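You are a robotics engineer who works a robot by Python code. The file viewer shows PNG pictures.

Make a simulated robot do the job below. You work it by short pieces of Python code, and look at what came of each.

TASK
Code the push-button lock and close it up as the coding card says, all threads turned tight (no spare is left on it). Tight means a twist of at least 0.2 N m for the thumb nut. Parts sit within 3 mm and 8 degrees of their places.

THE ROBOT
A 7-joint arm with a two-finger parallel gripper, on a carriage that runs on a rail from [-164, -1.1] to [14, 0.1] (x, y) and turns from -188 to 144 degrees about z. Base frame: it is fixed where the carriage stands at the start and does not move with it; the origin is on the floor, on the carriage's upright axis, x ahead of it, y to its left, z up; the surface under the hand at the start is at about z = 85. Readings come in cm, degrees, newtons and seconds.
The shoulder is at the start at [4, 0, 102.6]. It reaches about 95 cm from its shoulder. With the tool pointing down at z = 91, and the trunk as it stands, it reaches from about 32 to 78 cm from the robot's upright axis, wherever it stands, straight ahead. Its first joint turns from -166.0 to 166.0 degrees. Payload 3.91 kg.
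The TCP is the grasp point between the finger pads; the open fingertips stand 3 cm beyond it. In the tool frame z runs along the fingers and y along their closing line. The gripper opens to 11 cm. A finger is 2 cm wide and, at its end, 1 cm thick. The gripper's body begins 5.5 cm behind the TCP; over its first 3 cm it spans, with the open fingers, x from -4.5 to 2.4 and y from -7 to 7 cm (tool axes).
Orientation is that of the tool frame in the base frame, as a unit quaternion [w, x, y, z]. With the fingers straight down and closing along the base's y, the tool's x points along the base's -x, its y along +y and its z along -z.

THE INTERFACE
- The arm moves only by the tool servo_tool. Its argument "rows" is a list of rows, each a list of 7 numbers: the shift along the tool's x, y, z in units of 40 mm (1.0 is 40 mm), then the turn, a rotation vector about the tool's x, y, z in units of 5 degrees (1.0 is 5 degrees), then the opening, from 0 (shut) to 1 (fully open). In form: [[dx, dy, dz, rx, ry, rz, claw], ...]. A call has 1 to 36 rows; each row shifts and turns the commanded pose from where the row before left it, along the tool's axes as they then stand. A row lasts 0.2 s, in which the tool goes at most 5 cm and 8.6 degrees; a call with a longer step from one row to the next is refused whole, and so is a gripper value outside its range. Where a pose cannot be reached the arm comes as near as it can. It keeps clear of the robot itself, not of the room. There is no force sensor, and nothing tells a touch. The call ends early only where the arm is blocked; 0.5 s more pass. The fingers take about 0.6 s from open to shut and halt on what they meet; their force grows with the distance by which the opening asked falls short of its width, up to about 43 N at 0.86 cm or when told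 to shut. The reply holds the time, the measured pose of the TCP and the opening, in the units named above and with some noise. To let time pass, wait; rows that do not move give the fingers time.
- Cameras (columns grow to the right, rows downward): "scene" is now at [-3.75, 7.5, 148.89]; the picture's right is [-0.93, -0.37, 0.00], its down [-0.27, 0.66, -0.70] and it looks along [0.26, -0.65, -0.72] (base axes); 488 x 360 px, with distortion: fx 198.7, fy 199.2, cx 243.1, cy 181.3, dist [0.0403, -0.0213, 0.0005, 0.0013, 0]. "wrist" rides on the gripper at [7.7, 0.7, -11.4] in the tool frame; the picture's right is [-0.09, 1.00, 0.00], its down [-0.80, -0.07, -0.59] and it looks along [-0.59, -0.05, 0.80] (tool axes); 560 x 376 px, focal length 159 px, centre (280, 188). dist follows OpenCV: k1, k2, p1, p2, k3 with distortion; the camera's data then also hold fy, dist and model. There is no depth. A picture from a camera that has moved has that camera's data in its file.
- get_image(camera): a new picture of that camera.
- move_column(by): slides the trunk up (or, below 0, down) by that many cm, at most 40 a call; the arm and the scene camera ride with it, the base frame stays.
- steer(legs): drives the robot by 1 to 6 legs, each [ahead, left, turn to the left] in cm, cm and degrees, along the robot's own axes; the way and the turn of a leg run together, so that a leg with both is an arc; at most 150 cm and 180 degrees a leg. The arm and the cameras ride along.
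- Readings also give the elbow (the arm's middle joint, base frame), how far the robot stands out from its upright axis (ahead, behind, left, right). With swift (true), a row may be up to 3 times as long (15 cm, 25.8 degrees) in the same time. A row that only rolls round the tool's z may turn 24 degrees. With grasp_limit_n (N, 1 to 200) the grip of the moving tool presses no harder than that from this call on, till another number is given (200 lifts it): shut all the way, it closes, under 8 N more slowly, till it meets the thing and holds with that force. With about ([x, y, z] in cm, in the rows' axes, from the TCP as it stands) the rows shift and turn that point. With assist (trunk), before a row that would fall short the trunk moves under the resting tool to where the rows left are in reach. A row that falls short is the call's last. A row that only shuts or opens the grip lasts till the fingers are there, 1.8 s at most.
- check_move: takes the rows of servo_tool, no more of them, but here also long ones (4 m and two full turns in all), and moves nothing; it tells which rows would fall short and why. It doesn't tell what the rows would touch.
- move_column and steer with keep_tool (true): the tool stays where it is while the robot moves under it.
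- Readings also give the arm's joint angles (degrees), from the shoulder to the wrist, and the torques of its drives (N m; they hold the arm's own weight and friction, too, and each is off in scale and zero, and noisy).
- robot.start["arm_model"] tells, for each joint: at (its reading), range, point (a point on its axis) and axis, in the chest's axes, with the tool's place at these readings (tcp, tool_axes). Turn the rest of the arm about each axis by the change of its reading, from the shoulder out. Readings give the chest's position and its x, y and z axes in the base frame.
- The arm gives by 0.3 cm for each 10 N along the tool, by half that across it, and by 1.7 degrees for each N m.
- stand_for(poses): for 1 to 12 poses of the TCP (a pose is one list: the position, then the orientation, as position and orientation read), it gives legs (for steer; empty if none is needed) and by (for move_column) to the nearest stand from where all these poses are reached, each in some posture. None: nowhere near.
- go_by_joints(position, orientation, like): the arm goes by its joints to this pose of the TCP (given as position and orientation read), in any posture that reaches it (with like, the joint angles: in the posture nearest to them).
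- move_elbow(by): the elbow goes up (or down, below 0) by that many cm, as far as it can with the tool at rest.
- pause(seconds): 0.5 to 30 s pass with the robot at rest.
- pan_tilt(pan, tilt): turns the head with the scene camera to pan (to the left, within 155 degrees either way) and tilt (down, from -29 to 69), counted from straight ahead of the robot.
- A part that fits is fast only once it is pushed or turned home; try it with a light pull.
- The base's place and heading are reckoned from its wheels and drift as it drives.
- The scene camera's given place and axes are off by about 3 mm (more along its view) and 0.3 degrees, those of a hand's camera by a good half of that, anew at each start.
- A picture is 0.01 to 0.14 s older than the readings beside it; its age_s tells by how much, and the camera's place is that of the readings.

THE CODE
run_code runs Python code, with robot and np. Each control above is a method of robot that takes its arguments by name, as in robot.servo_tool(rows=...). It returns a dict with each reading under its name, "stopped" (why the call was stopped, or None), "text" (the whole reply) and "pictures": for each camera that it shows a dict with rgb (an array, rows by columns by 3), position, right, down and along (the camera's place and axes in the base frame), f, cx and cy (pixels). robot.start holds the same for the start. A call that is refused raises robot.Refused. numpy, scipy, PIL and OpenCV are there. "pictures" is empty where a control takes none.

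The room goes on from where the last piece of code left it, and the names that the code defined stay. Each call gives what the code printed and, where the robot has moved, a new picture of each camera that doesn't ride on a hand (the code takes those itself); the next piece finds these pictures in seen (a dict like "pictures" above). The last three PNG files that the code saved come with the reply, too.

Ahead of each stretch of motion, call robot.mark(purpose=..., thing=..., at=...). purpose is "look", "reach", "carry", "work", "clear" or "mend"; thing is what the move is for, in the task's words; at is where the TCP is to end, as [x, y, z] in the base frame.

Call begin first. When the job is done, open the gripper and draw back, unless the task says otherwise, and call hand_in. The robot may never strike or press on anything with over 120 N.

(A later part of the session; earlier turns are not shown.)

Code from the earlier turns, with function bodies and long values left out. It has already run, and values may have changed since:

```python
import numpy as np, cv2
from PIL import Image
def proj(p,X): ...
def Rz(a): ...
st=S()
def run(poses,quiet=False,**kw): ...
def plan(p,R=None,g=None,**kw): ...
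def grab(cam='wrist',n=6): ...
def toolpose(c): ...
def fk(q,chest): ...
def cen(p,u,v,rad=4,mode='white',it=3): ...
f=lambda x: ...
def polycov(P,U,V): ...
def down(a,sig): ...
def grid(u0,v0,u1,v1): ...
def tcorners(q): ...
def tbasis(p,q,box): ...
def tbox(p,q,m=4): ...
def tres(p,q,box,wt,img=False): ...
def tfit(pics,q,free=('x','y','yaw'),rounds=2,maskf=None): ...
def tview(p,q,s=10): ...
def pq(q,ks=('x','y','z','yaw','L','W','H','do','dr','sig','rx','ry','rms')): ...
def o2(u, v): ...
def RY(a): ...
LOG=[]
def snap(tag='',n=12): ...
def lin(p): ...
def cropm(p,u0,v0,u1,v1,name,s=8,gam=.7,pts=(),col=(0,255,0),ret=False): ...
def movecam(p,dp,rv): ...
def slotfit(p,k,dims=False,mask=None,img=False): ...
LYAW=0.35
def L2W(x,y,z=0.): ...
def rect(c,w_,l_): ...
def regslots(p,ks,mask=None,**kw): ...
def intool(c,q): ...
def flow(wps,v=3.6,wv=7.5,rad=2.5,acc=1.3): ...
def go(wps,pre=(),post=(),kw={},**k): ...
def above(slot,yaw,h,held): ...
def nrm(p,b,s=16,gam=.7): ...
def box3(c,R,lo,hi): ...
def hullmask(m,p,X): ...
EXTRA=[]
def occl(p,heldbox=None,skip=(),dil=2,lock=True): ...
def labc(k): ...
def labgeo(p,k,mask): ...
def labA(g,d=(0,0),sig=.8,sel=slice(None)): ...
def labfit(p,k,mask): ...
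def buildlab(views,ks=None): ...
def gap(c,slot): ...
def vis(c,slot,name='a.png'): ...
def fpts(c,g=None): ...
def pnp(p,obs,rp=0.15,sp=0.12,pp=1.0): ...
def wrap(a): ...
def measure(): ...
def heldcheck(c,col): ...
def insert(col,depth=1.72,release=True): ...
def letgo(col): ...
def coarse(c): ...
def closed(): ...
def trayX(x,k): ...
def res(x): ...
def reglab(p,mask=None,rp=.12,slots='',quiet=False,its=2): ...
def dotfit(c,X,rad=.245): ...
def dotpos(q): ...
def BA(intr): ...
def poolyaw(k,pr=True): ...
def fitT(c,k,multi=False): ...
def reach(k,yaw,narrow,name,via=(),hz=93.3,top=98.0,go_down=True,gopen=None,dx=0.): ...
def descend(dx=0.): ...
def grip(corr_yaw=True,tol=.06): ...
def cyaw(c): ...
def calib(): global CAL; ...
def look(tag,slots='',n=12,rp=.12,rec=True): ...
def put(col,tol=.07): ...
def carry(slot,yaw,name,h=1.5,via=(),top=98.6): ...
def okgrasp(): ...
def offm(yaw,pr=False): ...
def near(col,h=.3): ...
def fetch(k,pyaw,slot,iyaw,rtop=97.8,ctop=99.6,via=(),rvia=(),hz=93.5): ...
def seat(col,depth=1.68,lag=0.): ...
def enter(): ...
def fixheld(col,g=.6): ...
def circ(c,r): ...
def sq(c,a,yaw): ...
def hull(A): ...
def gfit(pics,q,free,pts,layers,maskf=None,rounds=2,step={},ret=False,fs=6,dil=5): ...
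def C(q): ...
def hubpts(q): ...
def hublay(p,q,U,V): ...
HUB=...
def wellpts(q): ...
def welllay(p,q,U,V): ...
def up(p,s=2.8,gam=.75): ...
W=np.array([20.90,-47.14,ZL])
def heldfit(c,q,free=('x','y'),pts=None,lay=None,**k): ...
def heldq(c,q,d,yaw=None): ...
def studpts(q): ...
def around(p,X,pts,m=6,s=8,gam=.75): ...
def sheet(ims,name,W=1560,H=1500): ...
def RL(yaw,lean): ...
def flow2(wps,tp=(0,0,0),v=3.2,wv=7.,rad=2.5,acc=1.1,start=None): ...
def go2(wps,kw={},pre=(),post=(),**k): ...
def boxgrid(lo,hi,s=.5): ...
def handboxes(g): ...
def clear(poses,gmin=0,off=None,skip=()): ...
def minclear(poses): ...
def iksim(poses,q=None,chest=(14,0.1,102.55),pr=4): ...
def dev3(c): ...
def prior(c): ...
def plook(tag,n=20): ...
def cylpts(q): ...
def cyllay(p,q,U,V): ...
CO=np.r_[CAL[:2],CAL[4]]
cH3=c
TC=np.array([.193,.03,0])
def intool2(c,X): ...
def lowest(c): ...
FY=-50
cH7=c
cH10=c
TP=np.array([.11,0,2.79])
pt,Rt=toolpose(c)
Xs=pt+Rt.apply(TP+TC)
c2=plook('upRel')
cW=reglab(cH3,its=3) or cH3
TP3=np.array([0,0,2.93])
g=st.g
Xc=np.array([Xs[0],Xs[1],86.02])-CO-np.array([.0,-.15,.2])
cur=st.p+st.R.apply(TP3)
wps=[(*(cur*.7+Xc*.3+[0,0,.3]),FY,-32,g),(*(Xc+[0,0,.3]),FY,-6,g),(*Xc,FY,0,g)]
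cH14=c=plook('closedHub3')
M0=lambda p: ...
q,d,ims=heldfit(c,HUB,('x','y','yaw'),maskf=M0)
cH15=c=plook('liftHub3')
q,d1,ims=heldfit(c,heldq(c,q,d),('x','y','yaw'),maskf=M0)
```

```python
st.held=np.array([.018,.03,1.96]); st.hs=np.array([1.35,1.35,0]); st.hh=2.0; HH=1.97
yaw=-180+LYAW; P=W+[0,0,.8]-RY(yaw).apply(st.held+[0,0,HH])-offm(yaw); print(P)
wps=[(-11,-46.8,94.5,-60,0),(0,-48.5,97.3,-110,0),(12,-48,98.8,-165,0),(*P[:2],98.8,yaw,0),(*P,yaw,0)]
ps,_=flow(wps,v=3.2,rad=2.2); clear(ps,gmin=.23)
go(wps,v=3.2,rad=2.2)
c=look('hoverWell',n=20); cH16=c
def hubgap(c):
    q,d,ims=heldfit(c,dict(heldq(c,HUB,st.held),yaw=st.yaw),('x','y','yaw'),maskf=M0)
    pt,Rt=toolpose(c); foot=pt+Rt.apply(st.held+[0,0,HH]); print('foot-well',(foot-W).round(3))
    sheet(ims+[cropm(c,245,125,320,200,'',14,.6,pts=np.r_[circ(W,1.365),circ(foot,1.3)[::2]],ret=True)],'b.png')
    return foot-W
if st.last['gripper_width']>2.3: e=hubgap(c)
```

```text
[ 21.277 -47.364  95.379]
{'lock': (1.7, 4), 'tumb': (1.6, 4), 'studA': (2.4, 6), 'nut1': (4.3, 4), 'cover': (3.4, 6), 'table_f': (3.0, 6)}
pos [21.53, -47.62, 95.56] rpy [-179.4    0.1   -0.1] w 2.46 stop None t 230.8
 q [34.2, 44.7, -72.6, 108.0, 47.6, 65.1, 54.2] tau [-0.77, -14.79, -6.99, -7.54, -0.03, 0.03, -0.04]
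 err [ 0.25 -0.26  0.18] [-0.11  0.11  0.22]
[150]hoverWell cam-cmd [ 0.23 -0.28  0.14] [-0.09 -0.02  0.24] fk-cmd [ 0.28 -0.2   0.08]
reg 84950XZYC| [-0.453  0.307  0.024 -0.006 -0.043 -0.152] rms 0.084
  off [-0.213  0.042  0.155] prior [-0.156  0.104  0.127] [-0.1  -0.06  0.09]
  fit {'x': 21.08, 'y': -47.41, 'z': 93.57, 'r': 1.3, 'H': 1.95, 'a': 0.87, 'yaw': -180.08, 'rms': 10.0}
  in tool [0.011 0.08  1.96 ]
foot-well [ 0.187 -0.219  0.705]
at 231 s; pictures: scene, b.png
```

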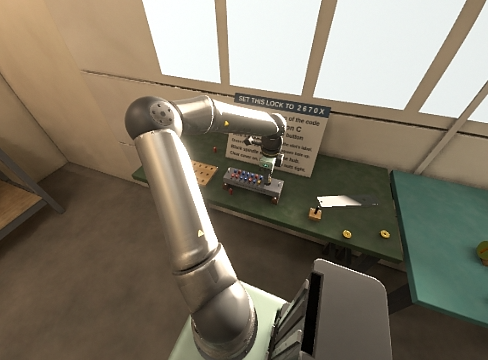

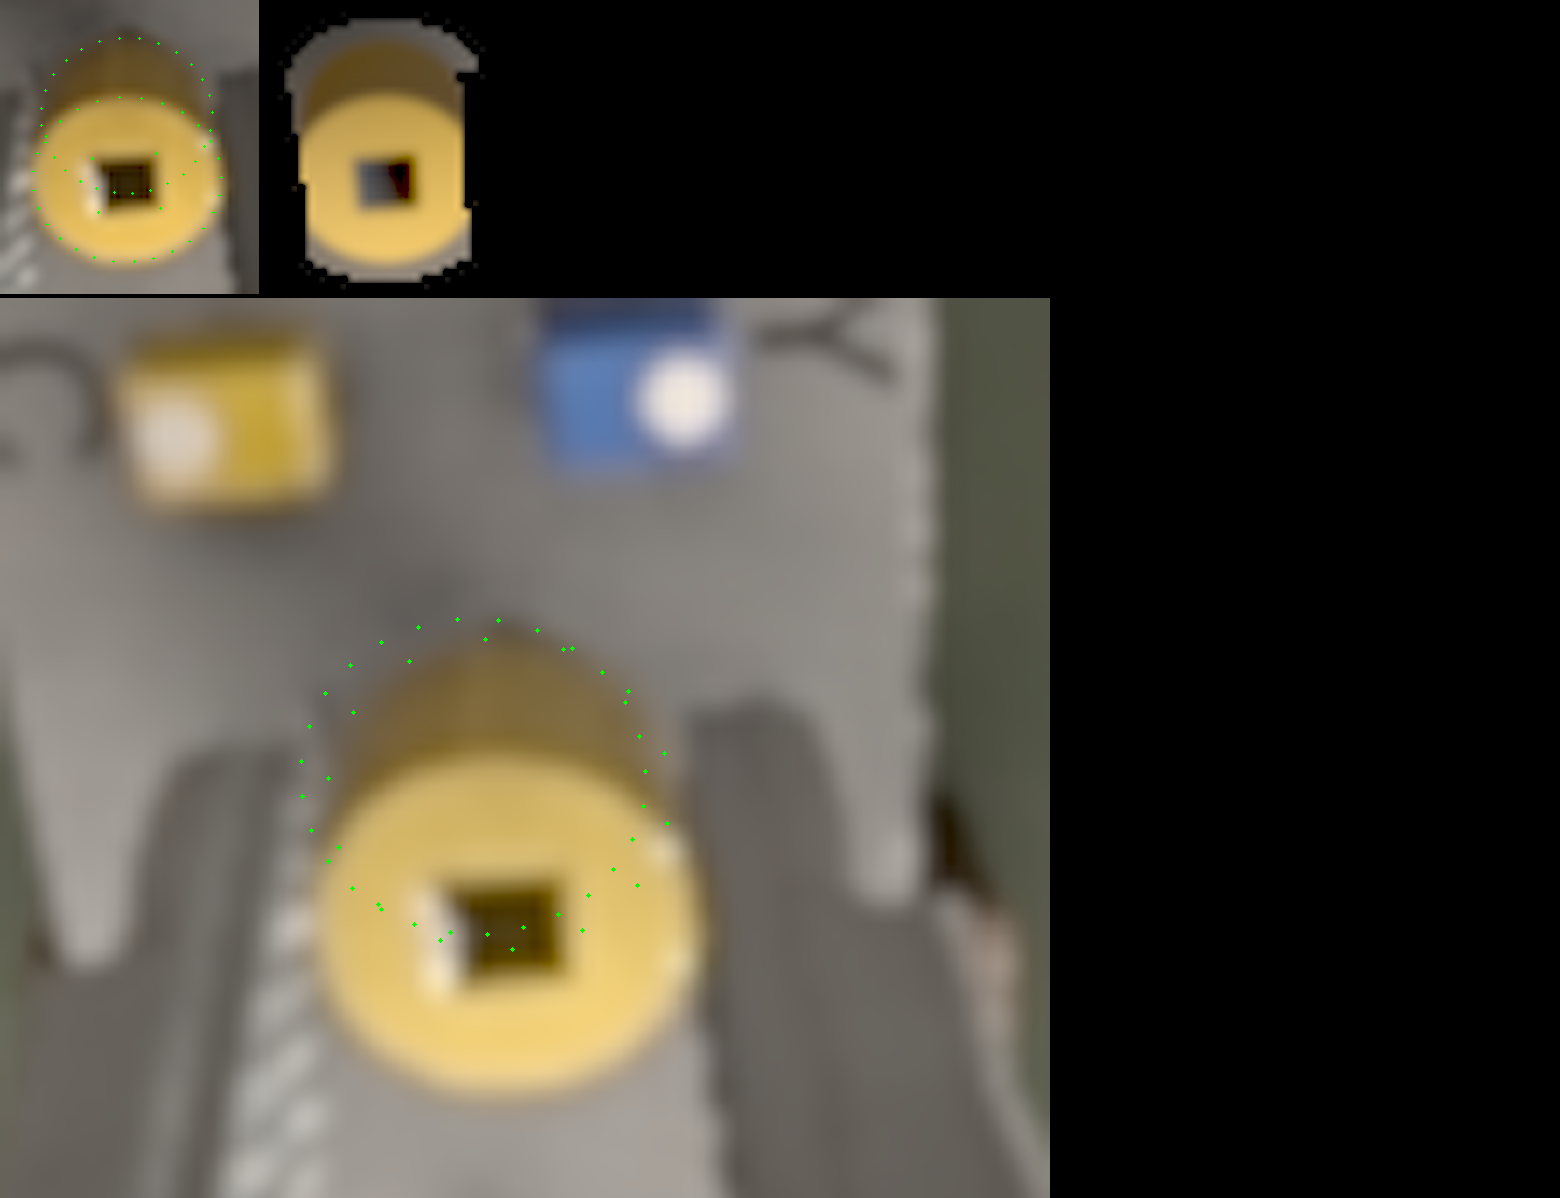

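```python
st.held=np.array([.015,.045,1.96])
P=st.p-np.array([.187*.75,-.234*.75,.42])
run([(np.r_[P[:2],st.p[2]-.15],st.R,0),(P,st.R,0),(P,st.R,0)])
c=look('nearWell',n=20,rec=False); e=hubgap(c)
```

```text
pos [21.19, -47.43, 95.11] rpy [-179.3    0.1   -0.1] w 2.46 stop None t 231.5
 q [34.4, 44.6, -72.2, 108.7, 47.9, 64.4, 53.6] tau [-0.18, -13.9, -7.65, -7.72, -0.03, 0.12, -0.1]
 err [ 0.05 -0.24  0.15] [-0.11  0.11  0.34]
[151]nearWell cam-cmd [ 0.02 -0.18  0.22] [-0.   -0.02  0.36] fk-cmd [ 0.27 -0.17  0.08]
reg 4950XZYC| [-0.331  0.271 -0.101 -0.008  0.002 -0.201] rms 0.05
  off [-0.311  0.12   0.117] prior [-0.25   0.125  0.114] [-0.01 -0.02  0.16]
  fit {'x': 20.84, 'y': -47.15, 'z': 93.12, 'r': 1.3, 'H': 1.95, 'a': 0.87, 'yaw': -179.41, 'rms': 10.31}
  in tool [0.009 0.078 1.96 ]
foot-well [-0.058  0.025  0.247]
at 232 s; pictures: scene, b.png
```

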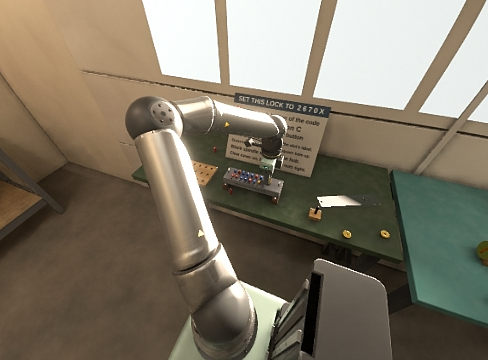

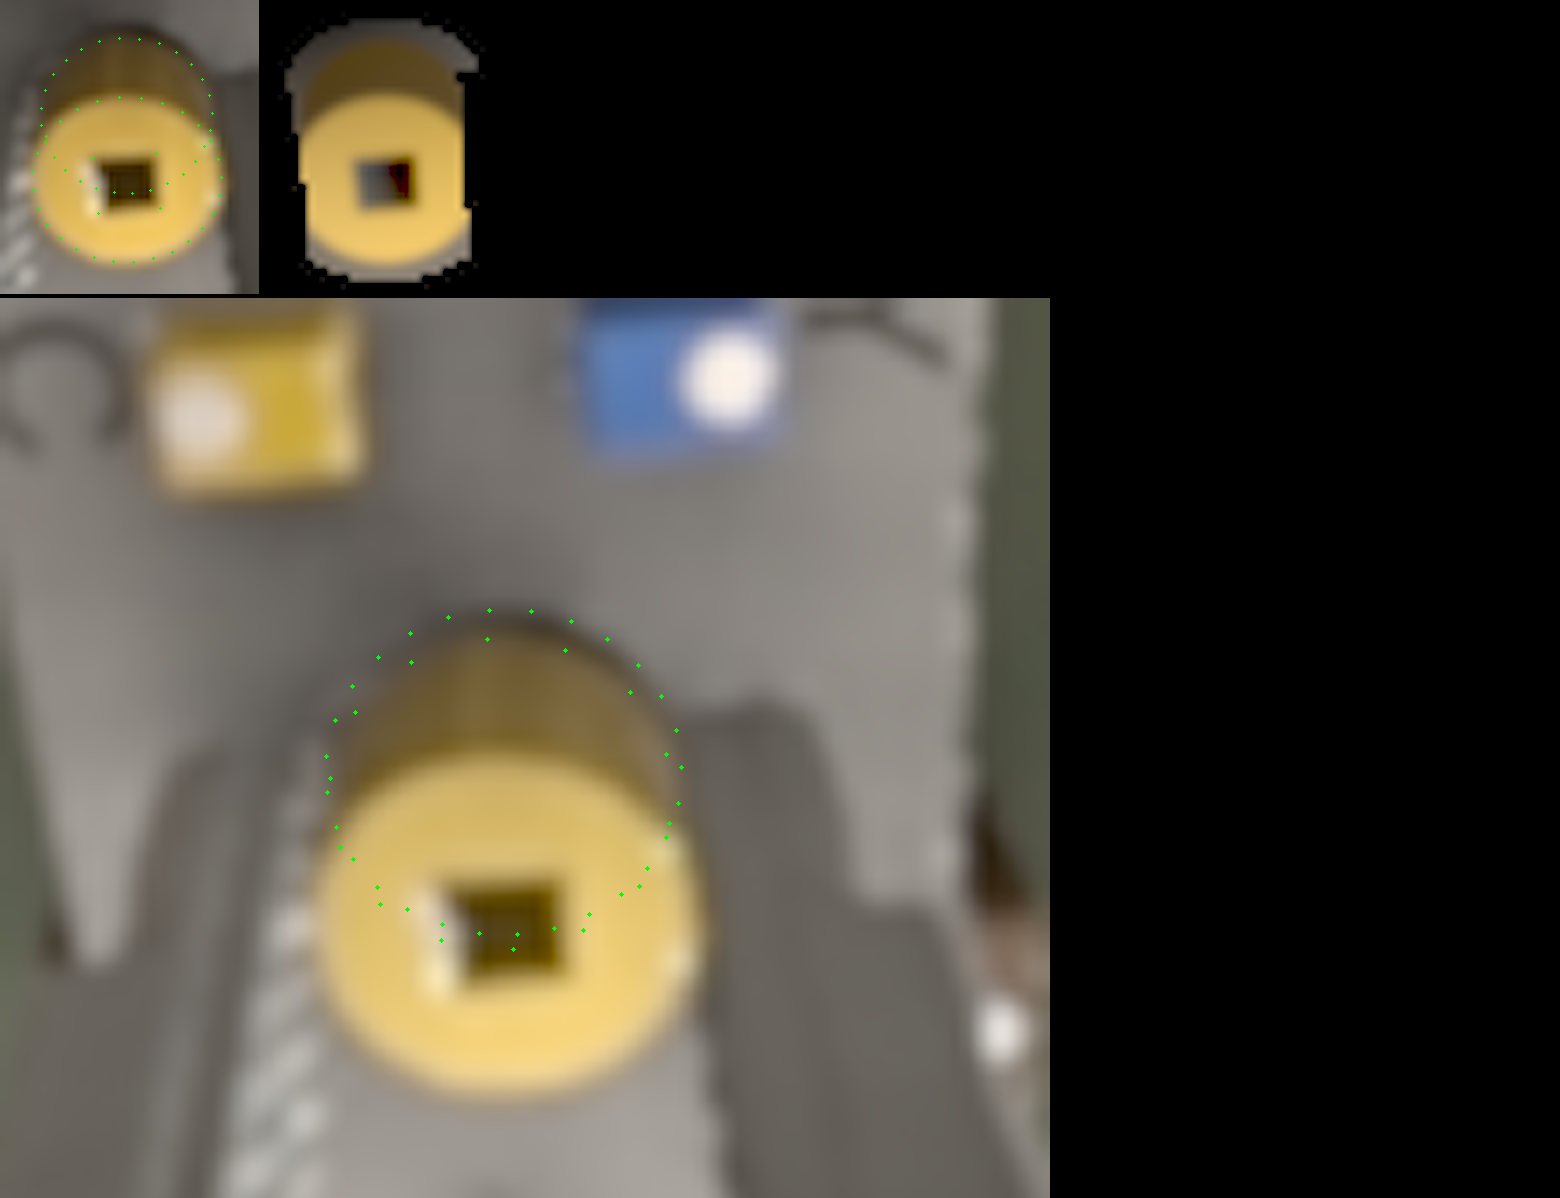

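```python
P=st.p-[e[0]*.6,e[1]*.5,0]; z0=st.p[2]-e[2]
run([(np.r_[P[:2],z0+z],st.R,0) for z in(.16,.02,-.18,-.42)])
c=look('enterWell',n=20,rec=False); e=hubgap(c)
```

```text
pos [21.25, -47.29, 94.52] rpy [-179.3    0.1   -0.1] w 2.46 stop None t 232.6
 q [34.7, 44.9, -71.7, 109.1, 48.3, 63.8, 53.2] tau [-0.14, -14.12, -6.7, -7.3, -0.05, 0.05, -0.13]
 err [ 0.08 -0.09  0.23] [-0.11  0.11  0.34]
[152]enterWell cam-cmd [ 0.02 -0.11  0.26] [-0.07  0.01  0.36] fk-cmd [ 0.15 -0.09  0.2 ]
reg 4950XZYC| [-0.411  0.302 -0.     0.011 -0.006 -0.216] rms 0.04
  off [-0.39   0.224  0.257] prior [-0.293  0.231  0.203] [-0.06  0.01  0.15]
  fit {'x': 20.79, 'y': -47.06, 'z': 92.59, 'r': 1.3, 'H': 1.95, 'a': 0.87, 'yaw': -179.69, 'rms': 9.94}
  in tool [0.009 0.079 1.96 ]
foot-well [-0.104  0.114 -0.28 ]
at 233 s; pictures: scene, b.png
```

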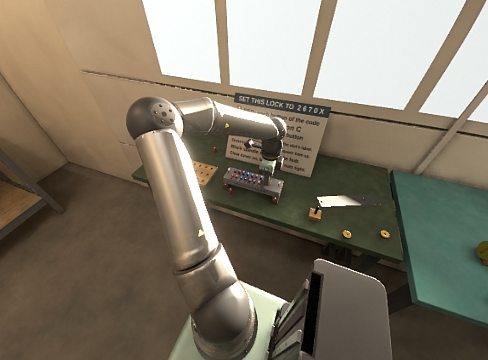

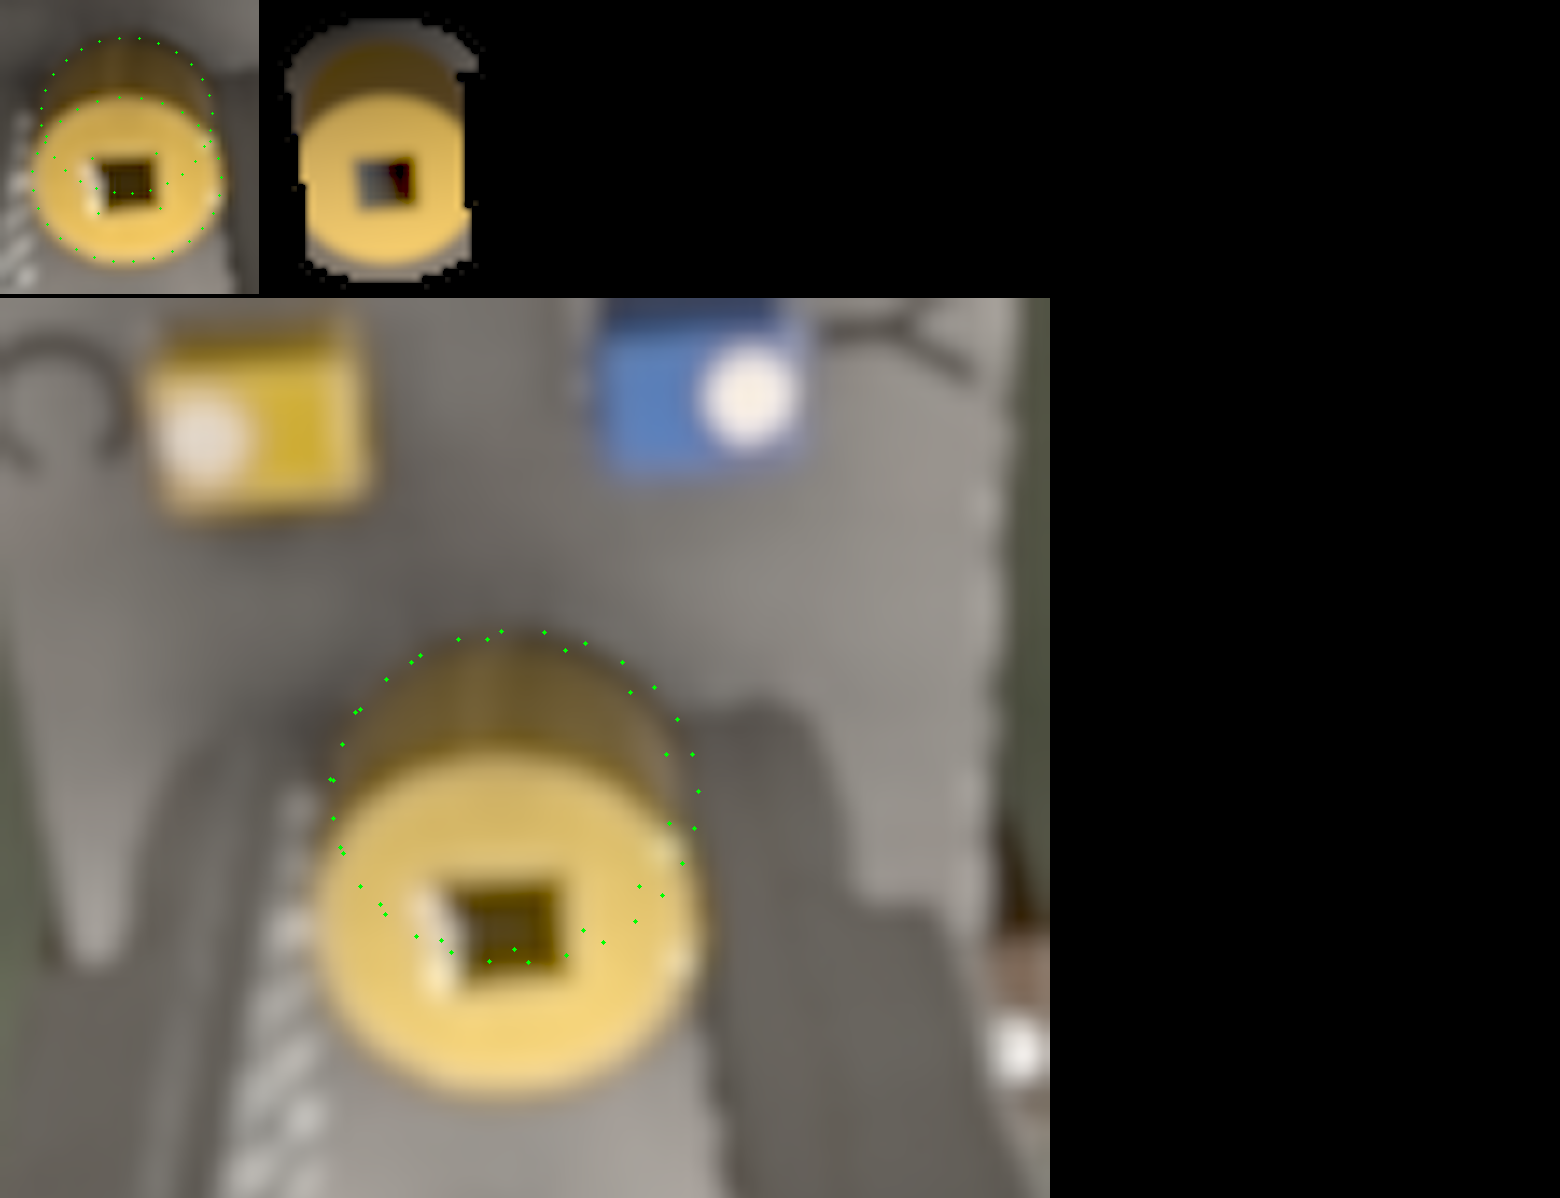

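```python
P=st.p-[e[0]*.7,e[1]*.7,0]; z0=st.p[2]-e[2]
run([(np.r_[P[:2],z0+z],st.R,0) for z in(-.45,-.68,-.83)])
c=look('inWell',n=20,rec=False); e=hubgap(c)
if e[2]<-.65:
    robot.mark(purpose='clear',thing='brass hub in the well',at=[*st.p[:2],98.5])
    run([(st.p,st.R,3.3/11)]); st.held=None
    EXTRA.append(box3(W,Rz(0),(-1.35,-1.35,0),(1.35,1.35,1.05)))
    cH17=c=look('relHub',n=24,rec=False)
    q,ims=gfit([c],dict(HUB,x=W[0],y=W[1],z=91.9,H=1.0,yaw=LYAW),('x','y','yaw'),hubpts,hublay,maskf=M0,ret=True)
    print(C(q)-W)
    sheet(ims+[cropm(c,245,125,320,200,'',14,.6,pts=np.r_[circ(W,1.365)],ret=True)],'c.png')
```

```text
pos [21.31, -47.33, 93.93] rpy [-179.3    0.1   -0.1] w 2.46 stop None t 233.5
 q [34.9, 45.3, -71.0, 109.5, 48.9, 63.0, 53.0] tau [-0.45, -15.07, -7.41, -7.03, -0.06, 0.09, -0.16]
 err [ 0.07 -0.05  0.19] [-0.11  0.11  0.34]
[153]inWell cam-cmd [ 0.07 -0.02  0.09] [-0.16  0.01  0.31] fk-cmd [0.19 0.02 0.06]
reg 4950XZYC| [-0.388  0.25   0.011  0.03   0.03  -0.154] rms 0.047
  off [-0.326  0.257  0.102] prior [-0.278  0.295  0.123] [-0.13  0.04  0.16]
  fit {'x': 20.93, 'y': -47.1, 'z': 91.88, 'r': 1.3, 'H': 1.95, 'a': 0.87, 'yaw': -179.98, 'rms': 9.86}
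  in tool [0.009 0.076 1.96 ]
foot-well [ 0.03   0.063 -0.985]
pos [21.31, -47.33, 93.94] rpy [-179.3    0.1   -0.1] w 3.27 stop None t 234.1
 q [34.9, 45.3, -71.0, 109.5, 48.9, 63.0, 52.9] tau [-0.08, -14.26, -7.15, -7.59, -0.07, 0.16, -0.02]
 err [ 0.07 -0.05  0.2 ] [-0.11  0.11  0.34]
[154]relHub cam-cmd [ 0.07 -0.03  0.1 ] [-0.17  0.01  0.32] fk-cmd [0.19 0.02 0.06]
reg 4950XZY|tray0 [-0.392  0.279 -0.001  0.014  0.041 -0.173] rms 0.052
  off [-0.332  0.272  0.101] prior [-0.278  0.295  0.127] [-0.16  0.05  0.14]
  fit {'x': 20.99, 'y': -47.09, 'z': 91.9, 'r': 1.3, 'H': 1.0, 'a': 0.87, 'yaw': 0.62, 'rms': 10.93}
[0.093 0.047 1.   ]
at 234 s; pictures: scene, b.png, c.png
```

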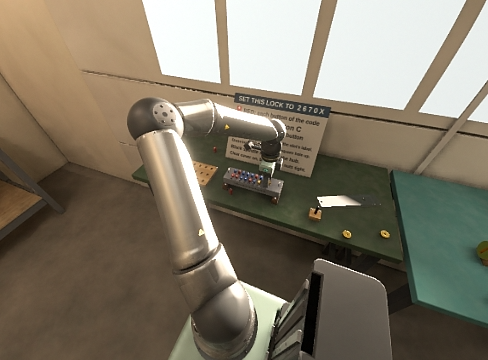

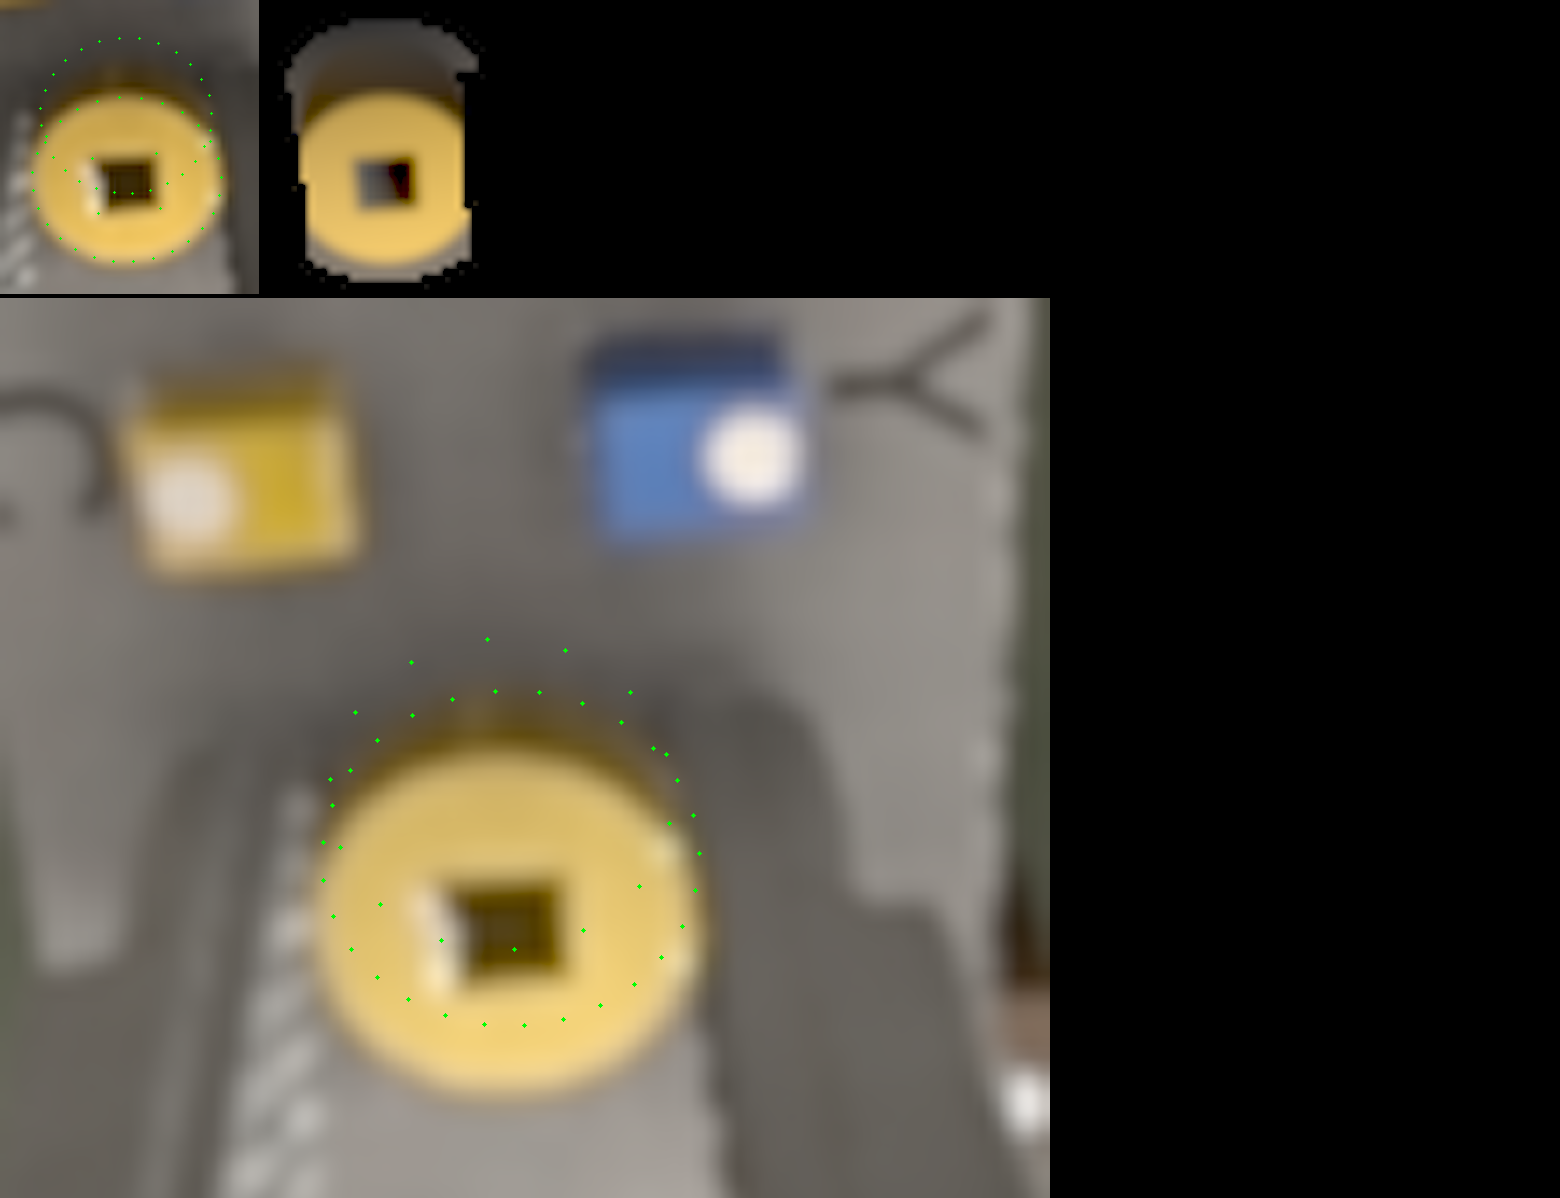

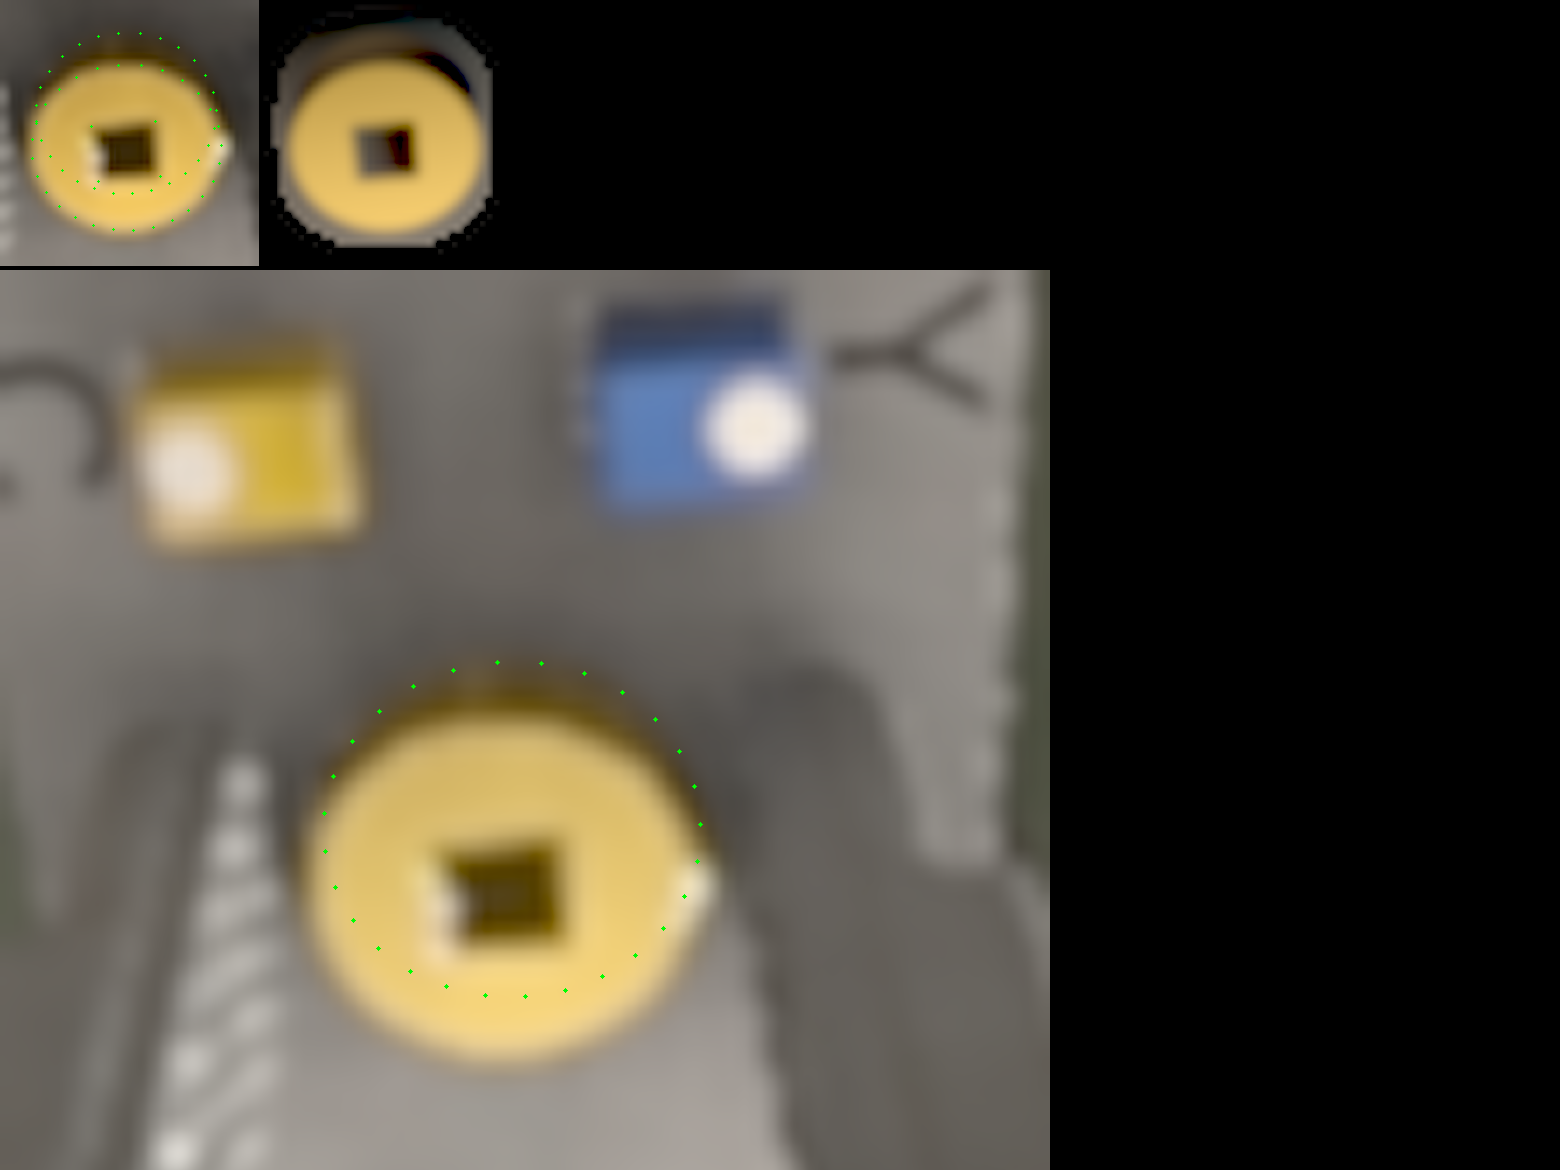

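```python
def spts(q): return np.r_[sq(C(q),q['a'],q['yaw']),sq([q['x'],q['y'],q['zb']],q['a'],q['yaw'])]
def slay(p,q,U,V):
    X=spts(q); P=proj(p,X); ls=[polycov(P[:4],U,V)] if p['position'][2]>q['z'] else []
    for i in range(4):
        j=(i+1)%4; m_=(X[i]+X[j])/2; n=m_-C(q)
        if n@(p['position']-m_)>0: ls.append(polycov(P[[i,j,j+4,i+4]],U,V))
    return ls,polycov(hull(P),U,V)
SP=dict(x=.57,y=-42.3,z=90.9,zb=87.1,a=.8,yaw=0.)
vs=[LOG[7],LOG[46],LOG[131],cW,cH7,cH10,LOG[136]]
sheet([around(p,spts(SP),spts(SP),m=8,s=9,gam=.6) for p in vs],'a.png')
```

```text
at 234 s; pictures: a.png
```

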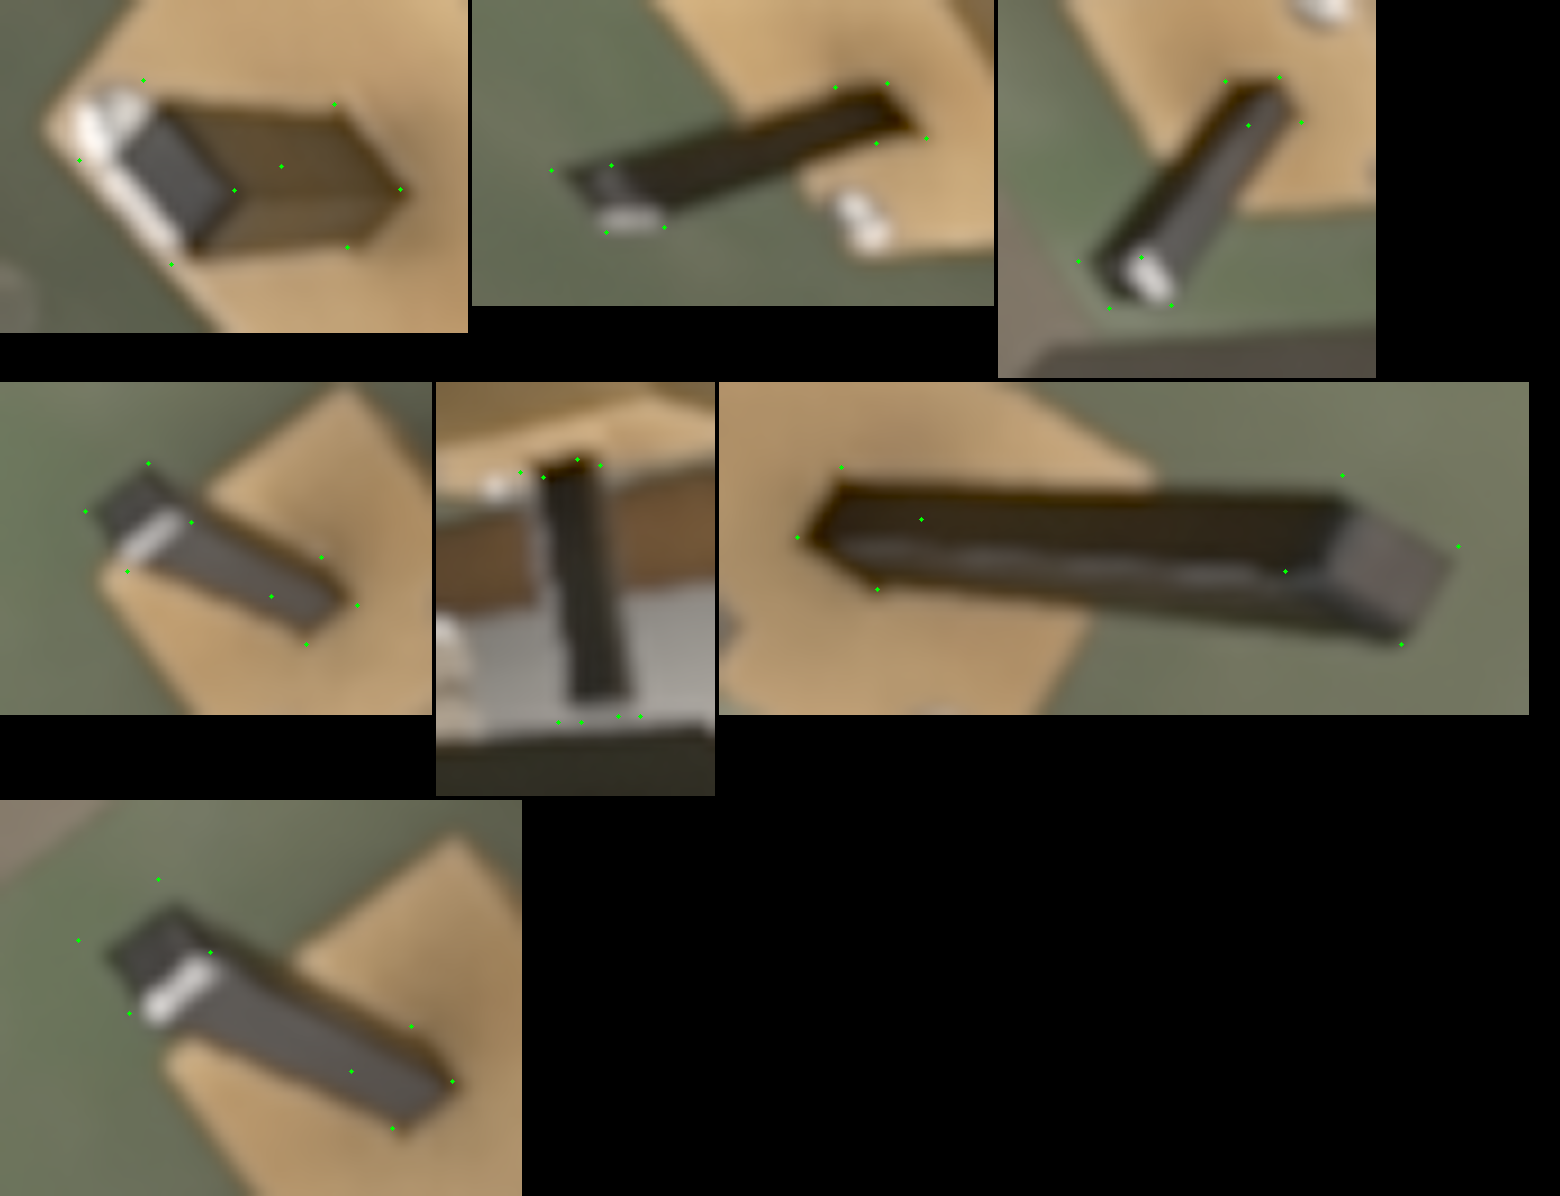

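```python
SP.update(z=90.7,a=.75,zb=87.05)
q,ims=gfit([LOG[46],LOG[131],cW,cH7,cH10,LOG[136],LOG[9]],SP,('x','y','z','a','yaw','zb'),spts,slay,ret=True,rounds=2)
SP=q
for p in (LOG[131],cW,cH10,LOG[136],LOG[7]): gfit([p],SP,('x','y','a','yaw'),spts,slay)
sheet(ims,'a.png')
```

```text
fit {'x': 0.59, 'y': -42.37, 'z': 90.79, 'zb': 87.01, 'a': 0.86, 'yaw': 17.64, 'rms': 14.22}
  fit {'x': 0.62, 'y': -42.37, 'z': 90.79, 'zb': 87.01, 'a': 0.72, 'yaw': -9.02, 'rms': 12.17}
  fit {'x': 0.63, 'y': -42.18, 'z': 90.79, 'zb': 87.01, 'a': 1.04, 'yaw': 20.01, 'rms': 16.06}
  fit {'x': 0.59, 'y': -42.37, 'z': 90.79, 'zb': 87.01, 'a': 0.83, 'yaw': 15.8, 'rms': 8.65}
  fit {'x': 0.57, 'y': -42.54, 'z': 90.79, 'zb': 87.01, 'a': 0.59, 'yaw': -1.61, 'rms': 14.64}
  fit {'x': 0.48, 'y': -42.4, 'z': 90.79, 'zb': 87.01, 'a': 0.81, 'yaw': -24.27, 'rms': 31.86}
at 234 s; pictures: a.png
```

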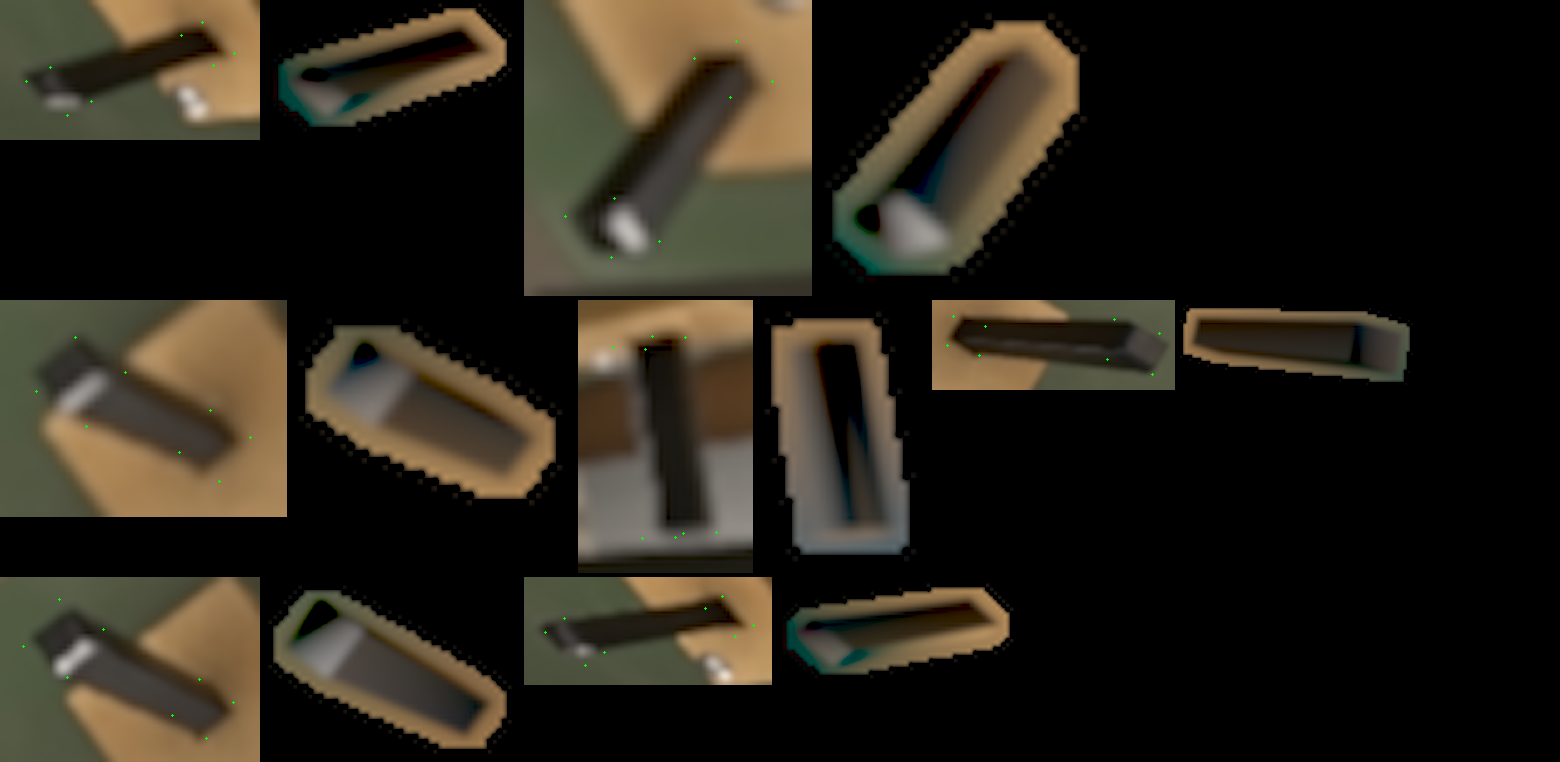

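```python
SP=dict(x=.57,y=-42.33,z=90.7,zb=87.05,a=.75,yaw=0.)
yaw=-180+.2
P=np.array([SP['x'],SP['y'],94.9])-CO-np.array([.05,-.12,.2]); print(P)
robot.mark(purpose='reach',thing='black spindle',at=[SP['x'],SP['y'],92.0])
wps=[(*st.p[:2],95.3,st.yaw,st.g),(*st.p[:2],98.2,st.yaw,st.g),(11,-44.8,98.2,yaw,.24),(*P[:2],96.8,yaw,.2),(*P,yaw,.2)]
ps,_=flow(wps); clear(ps)
go(wps)
c=plook('hoverSp'); cS0=c
print('top in tool',intool2(c,C(SP)))
sheet([cropm(c,245,125,320,200,'',14,.6,pts=spts(SP),ret=True)],'b.png')
Image.fromarray(up(c)).save('a.png')
```

```text
[  0.722 -42.431  94.69 ]
{'lock': (0.6, 4), 'tumb': (1.7, 4), 'studA': (1.7, 4), 'foot': (4.5, 4), 'spindle': (1.0, 4), 'block': (4.6, 4)}
pos [0.64, -42.69, 94.96] rpy [-179.4   -0.1    0.1] w 2.44 stop None t 236.8
 q [60.1, 40.7, -70.1, 111.6, 44.6, 61.1, 29.3] tau [-1.14, -13.76, -6.68, -7.47, -0.07, 0.12, -0.05]
 err [-0.08 -0.26  0.27] [ 0.11 -0.11  0.37]
[155]hoverSp cam-cmd [-0.05  0.01  0.38] [ 0.06 -0.28  0.33] fk-cmd [-0.01 -0.2   0.2 ]
  prior off [-0.436  0.105  0.222] dev [-0.05 -0.23  0.24]
top in tool [ 0.07  -0.018  4.214]
at 237 s; pictures: scene, b.png, a.png
```

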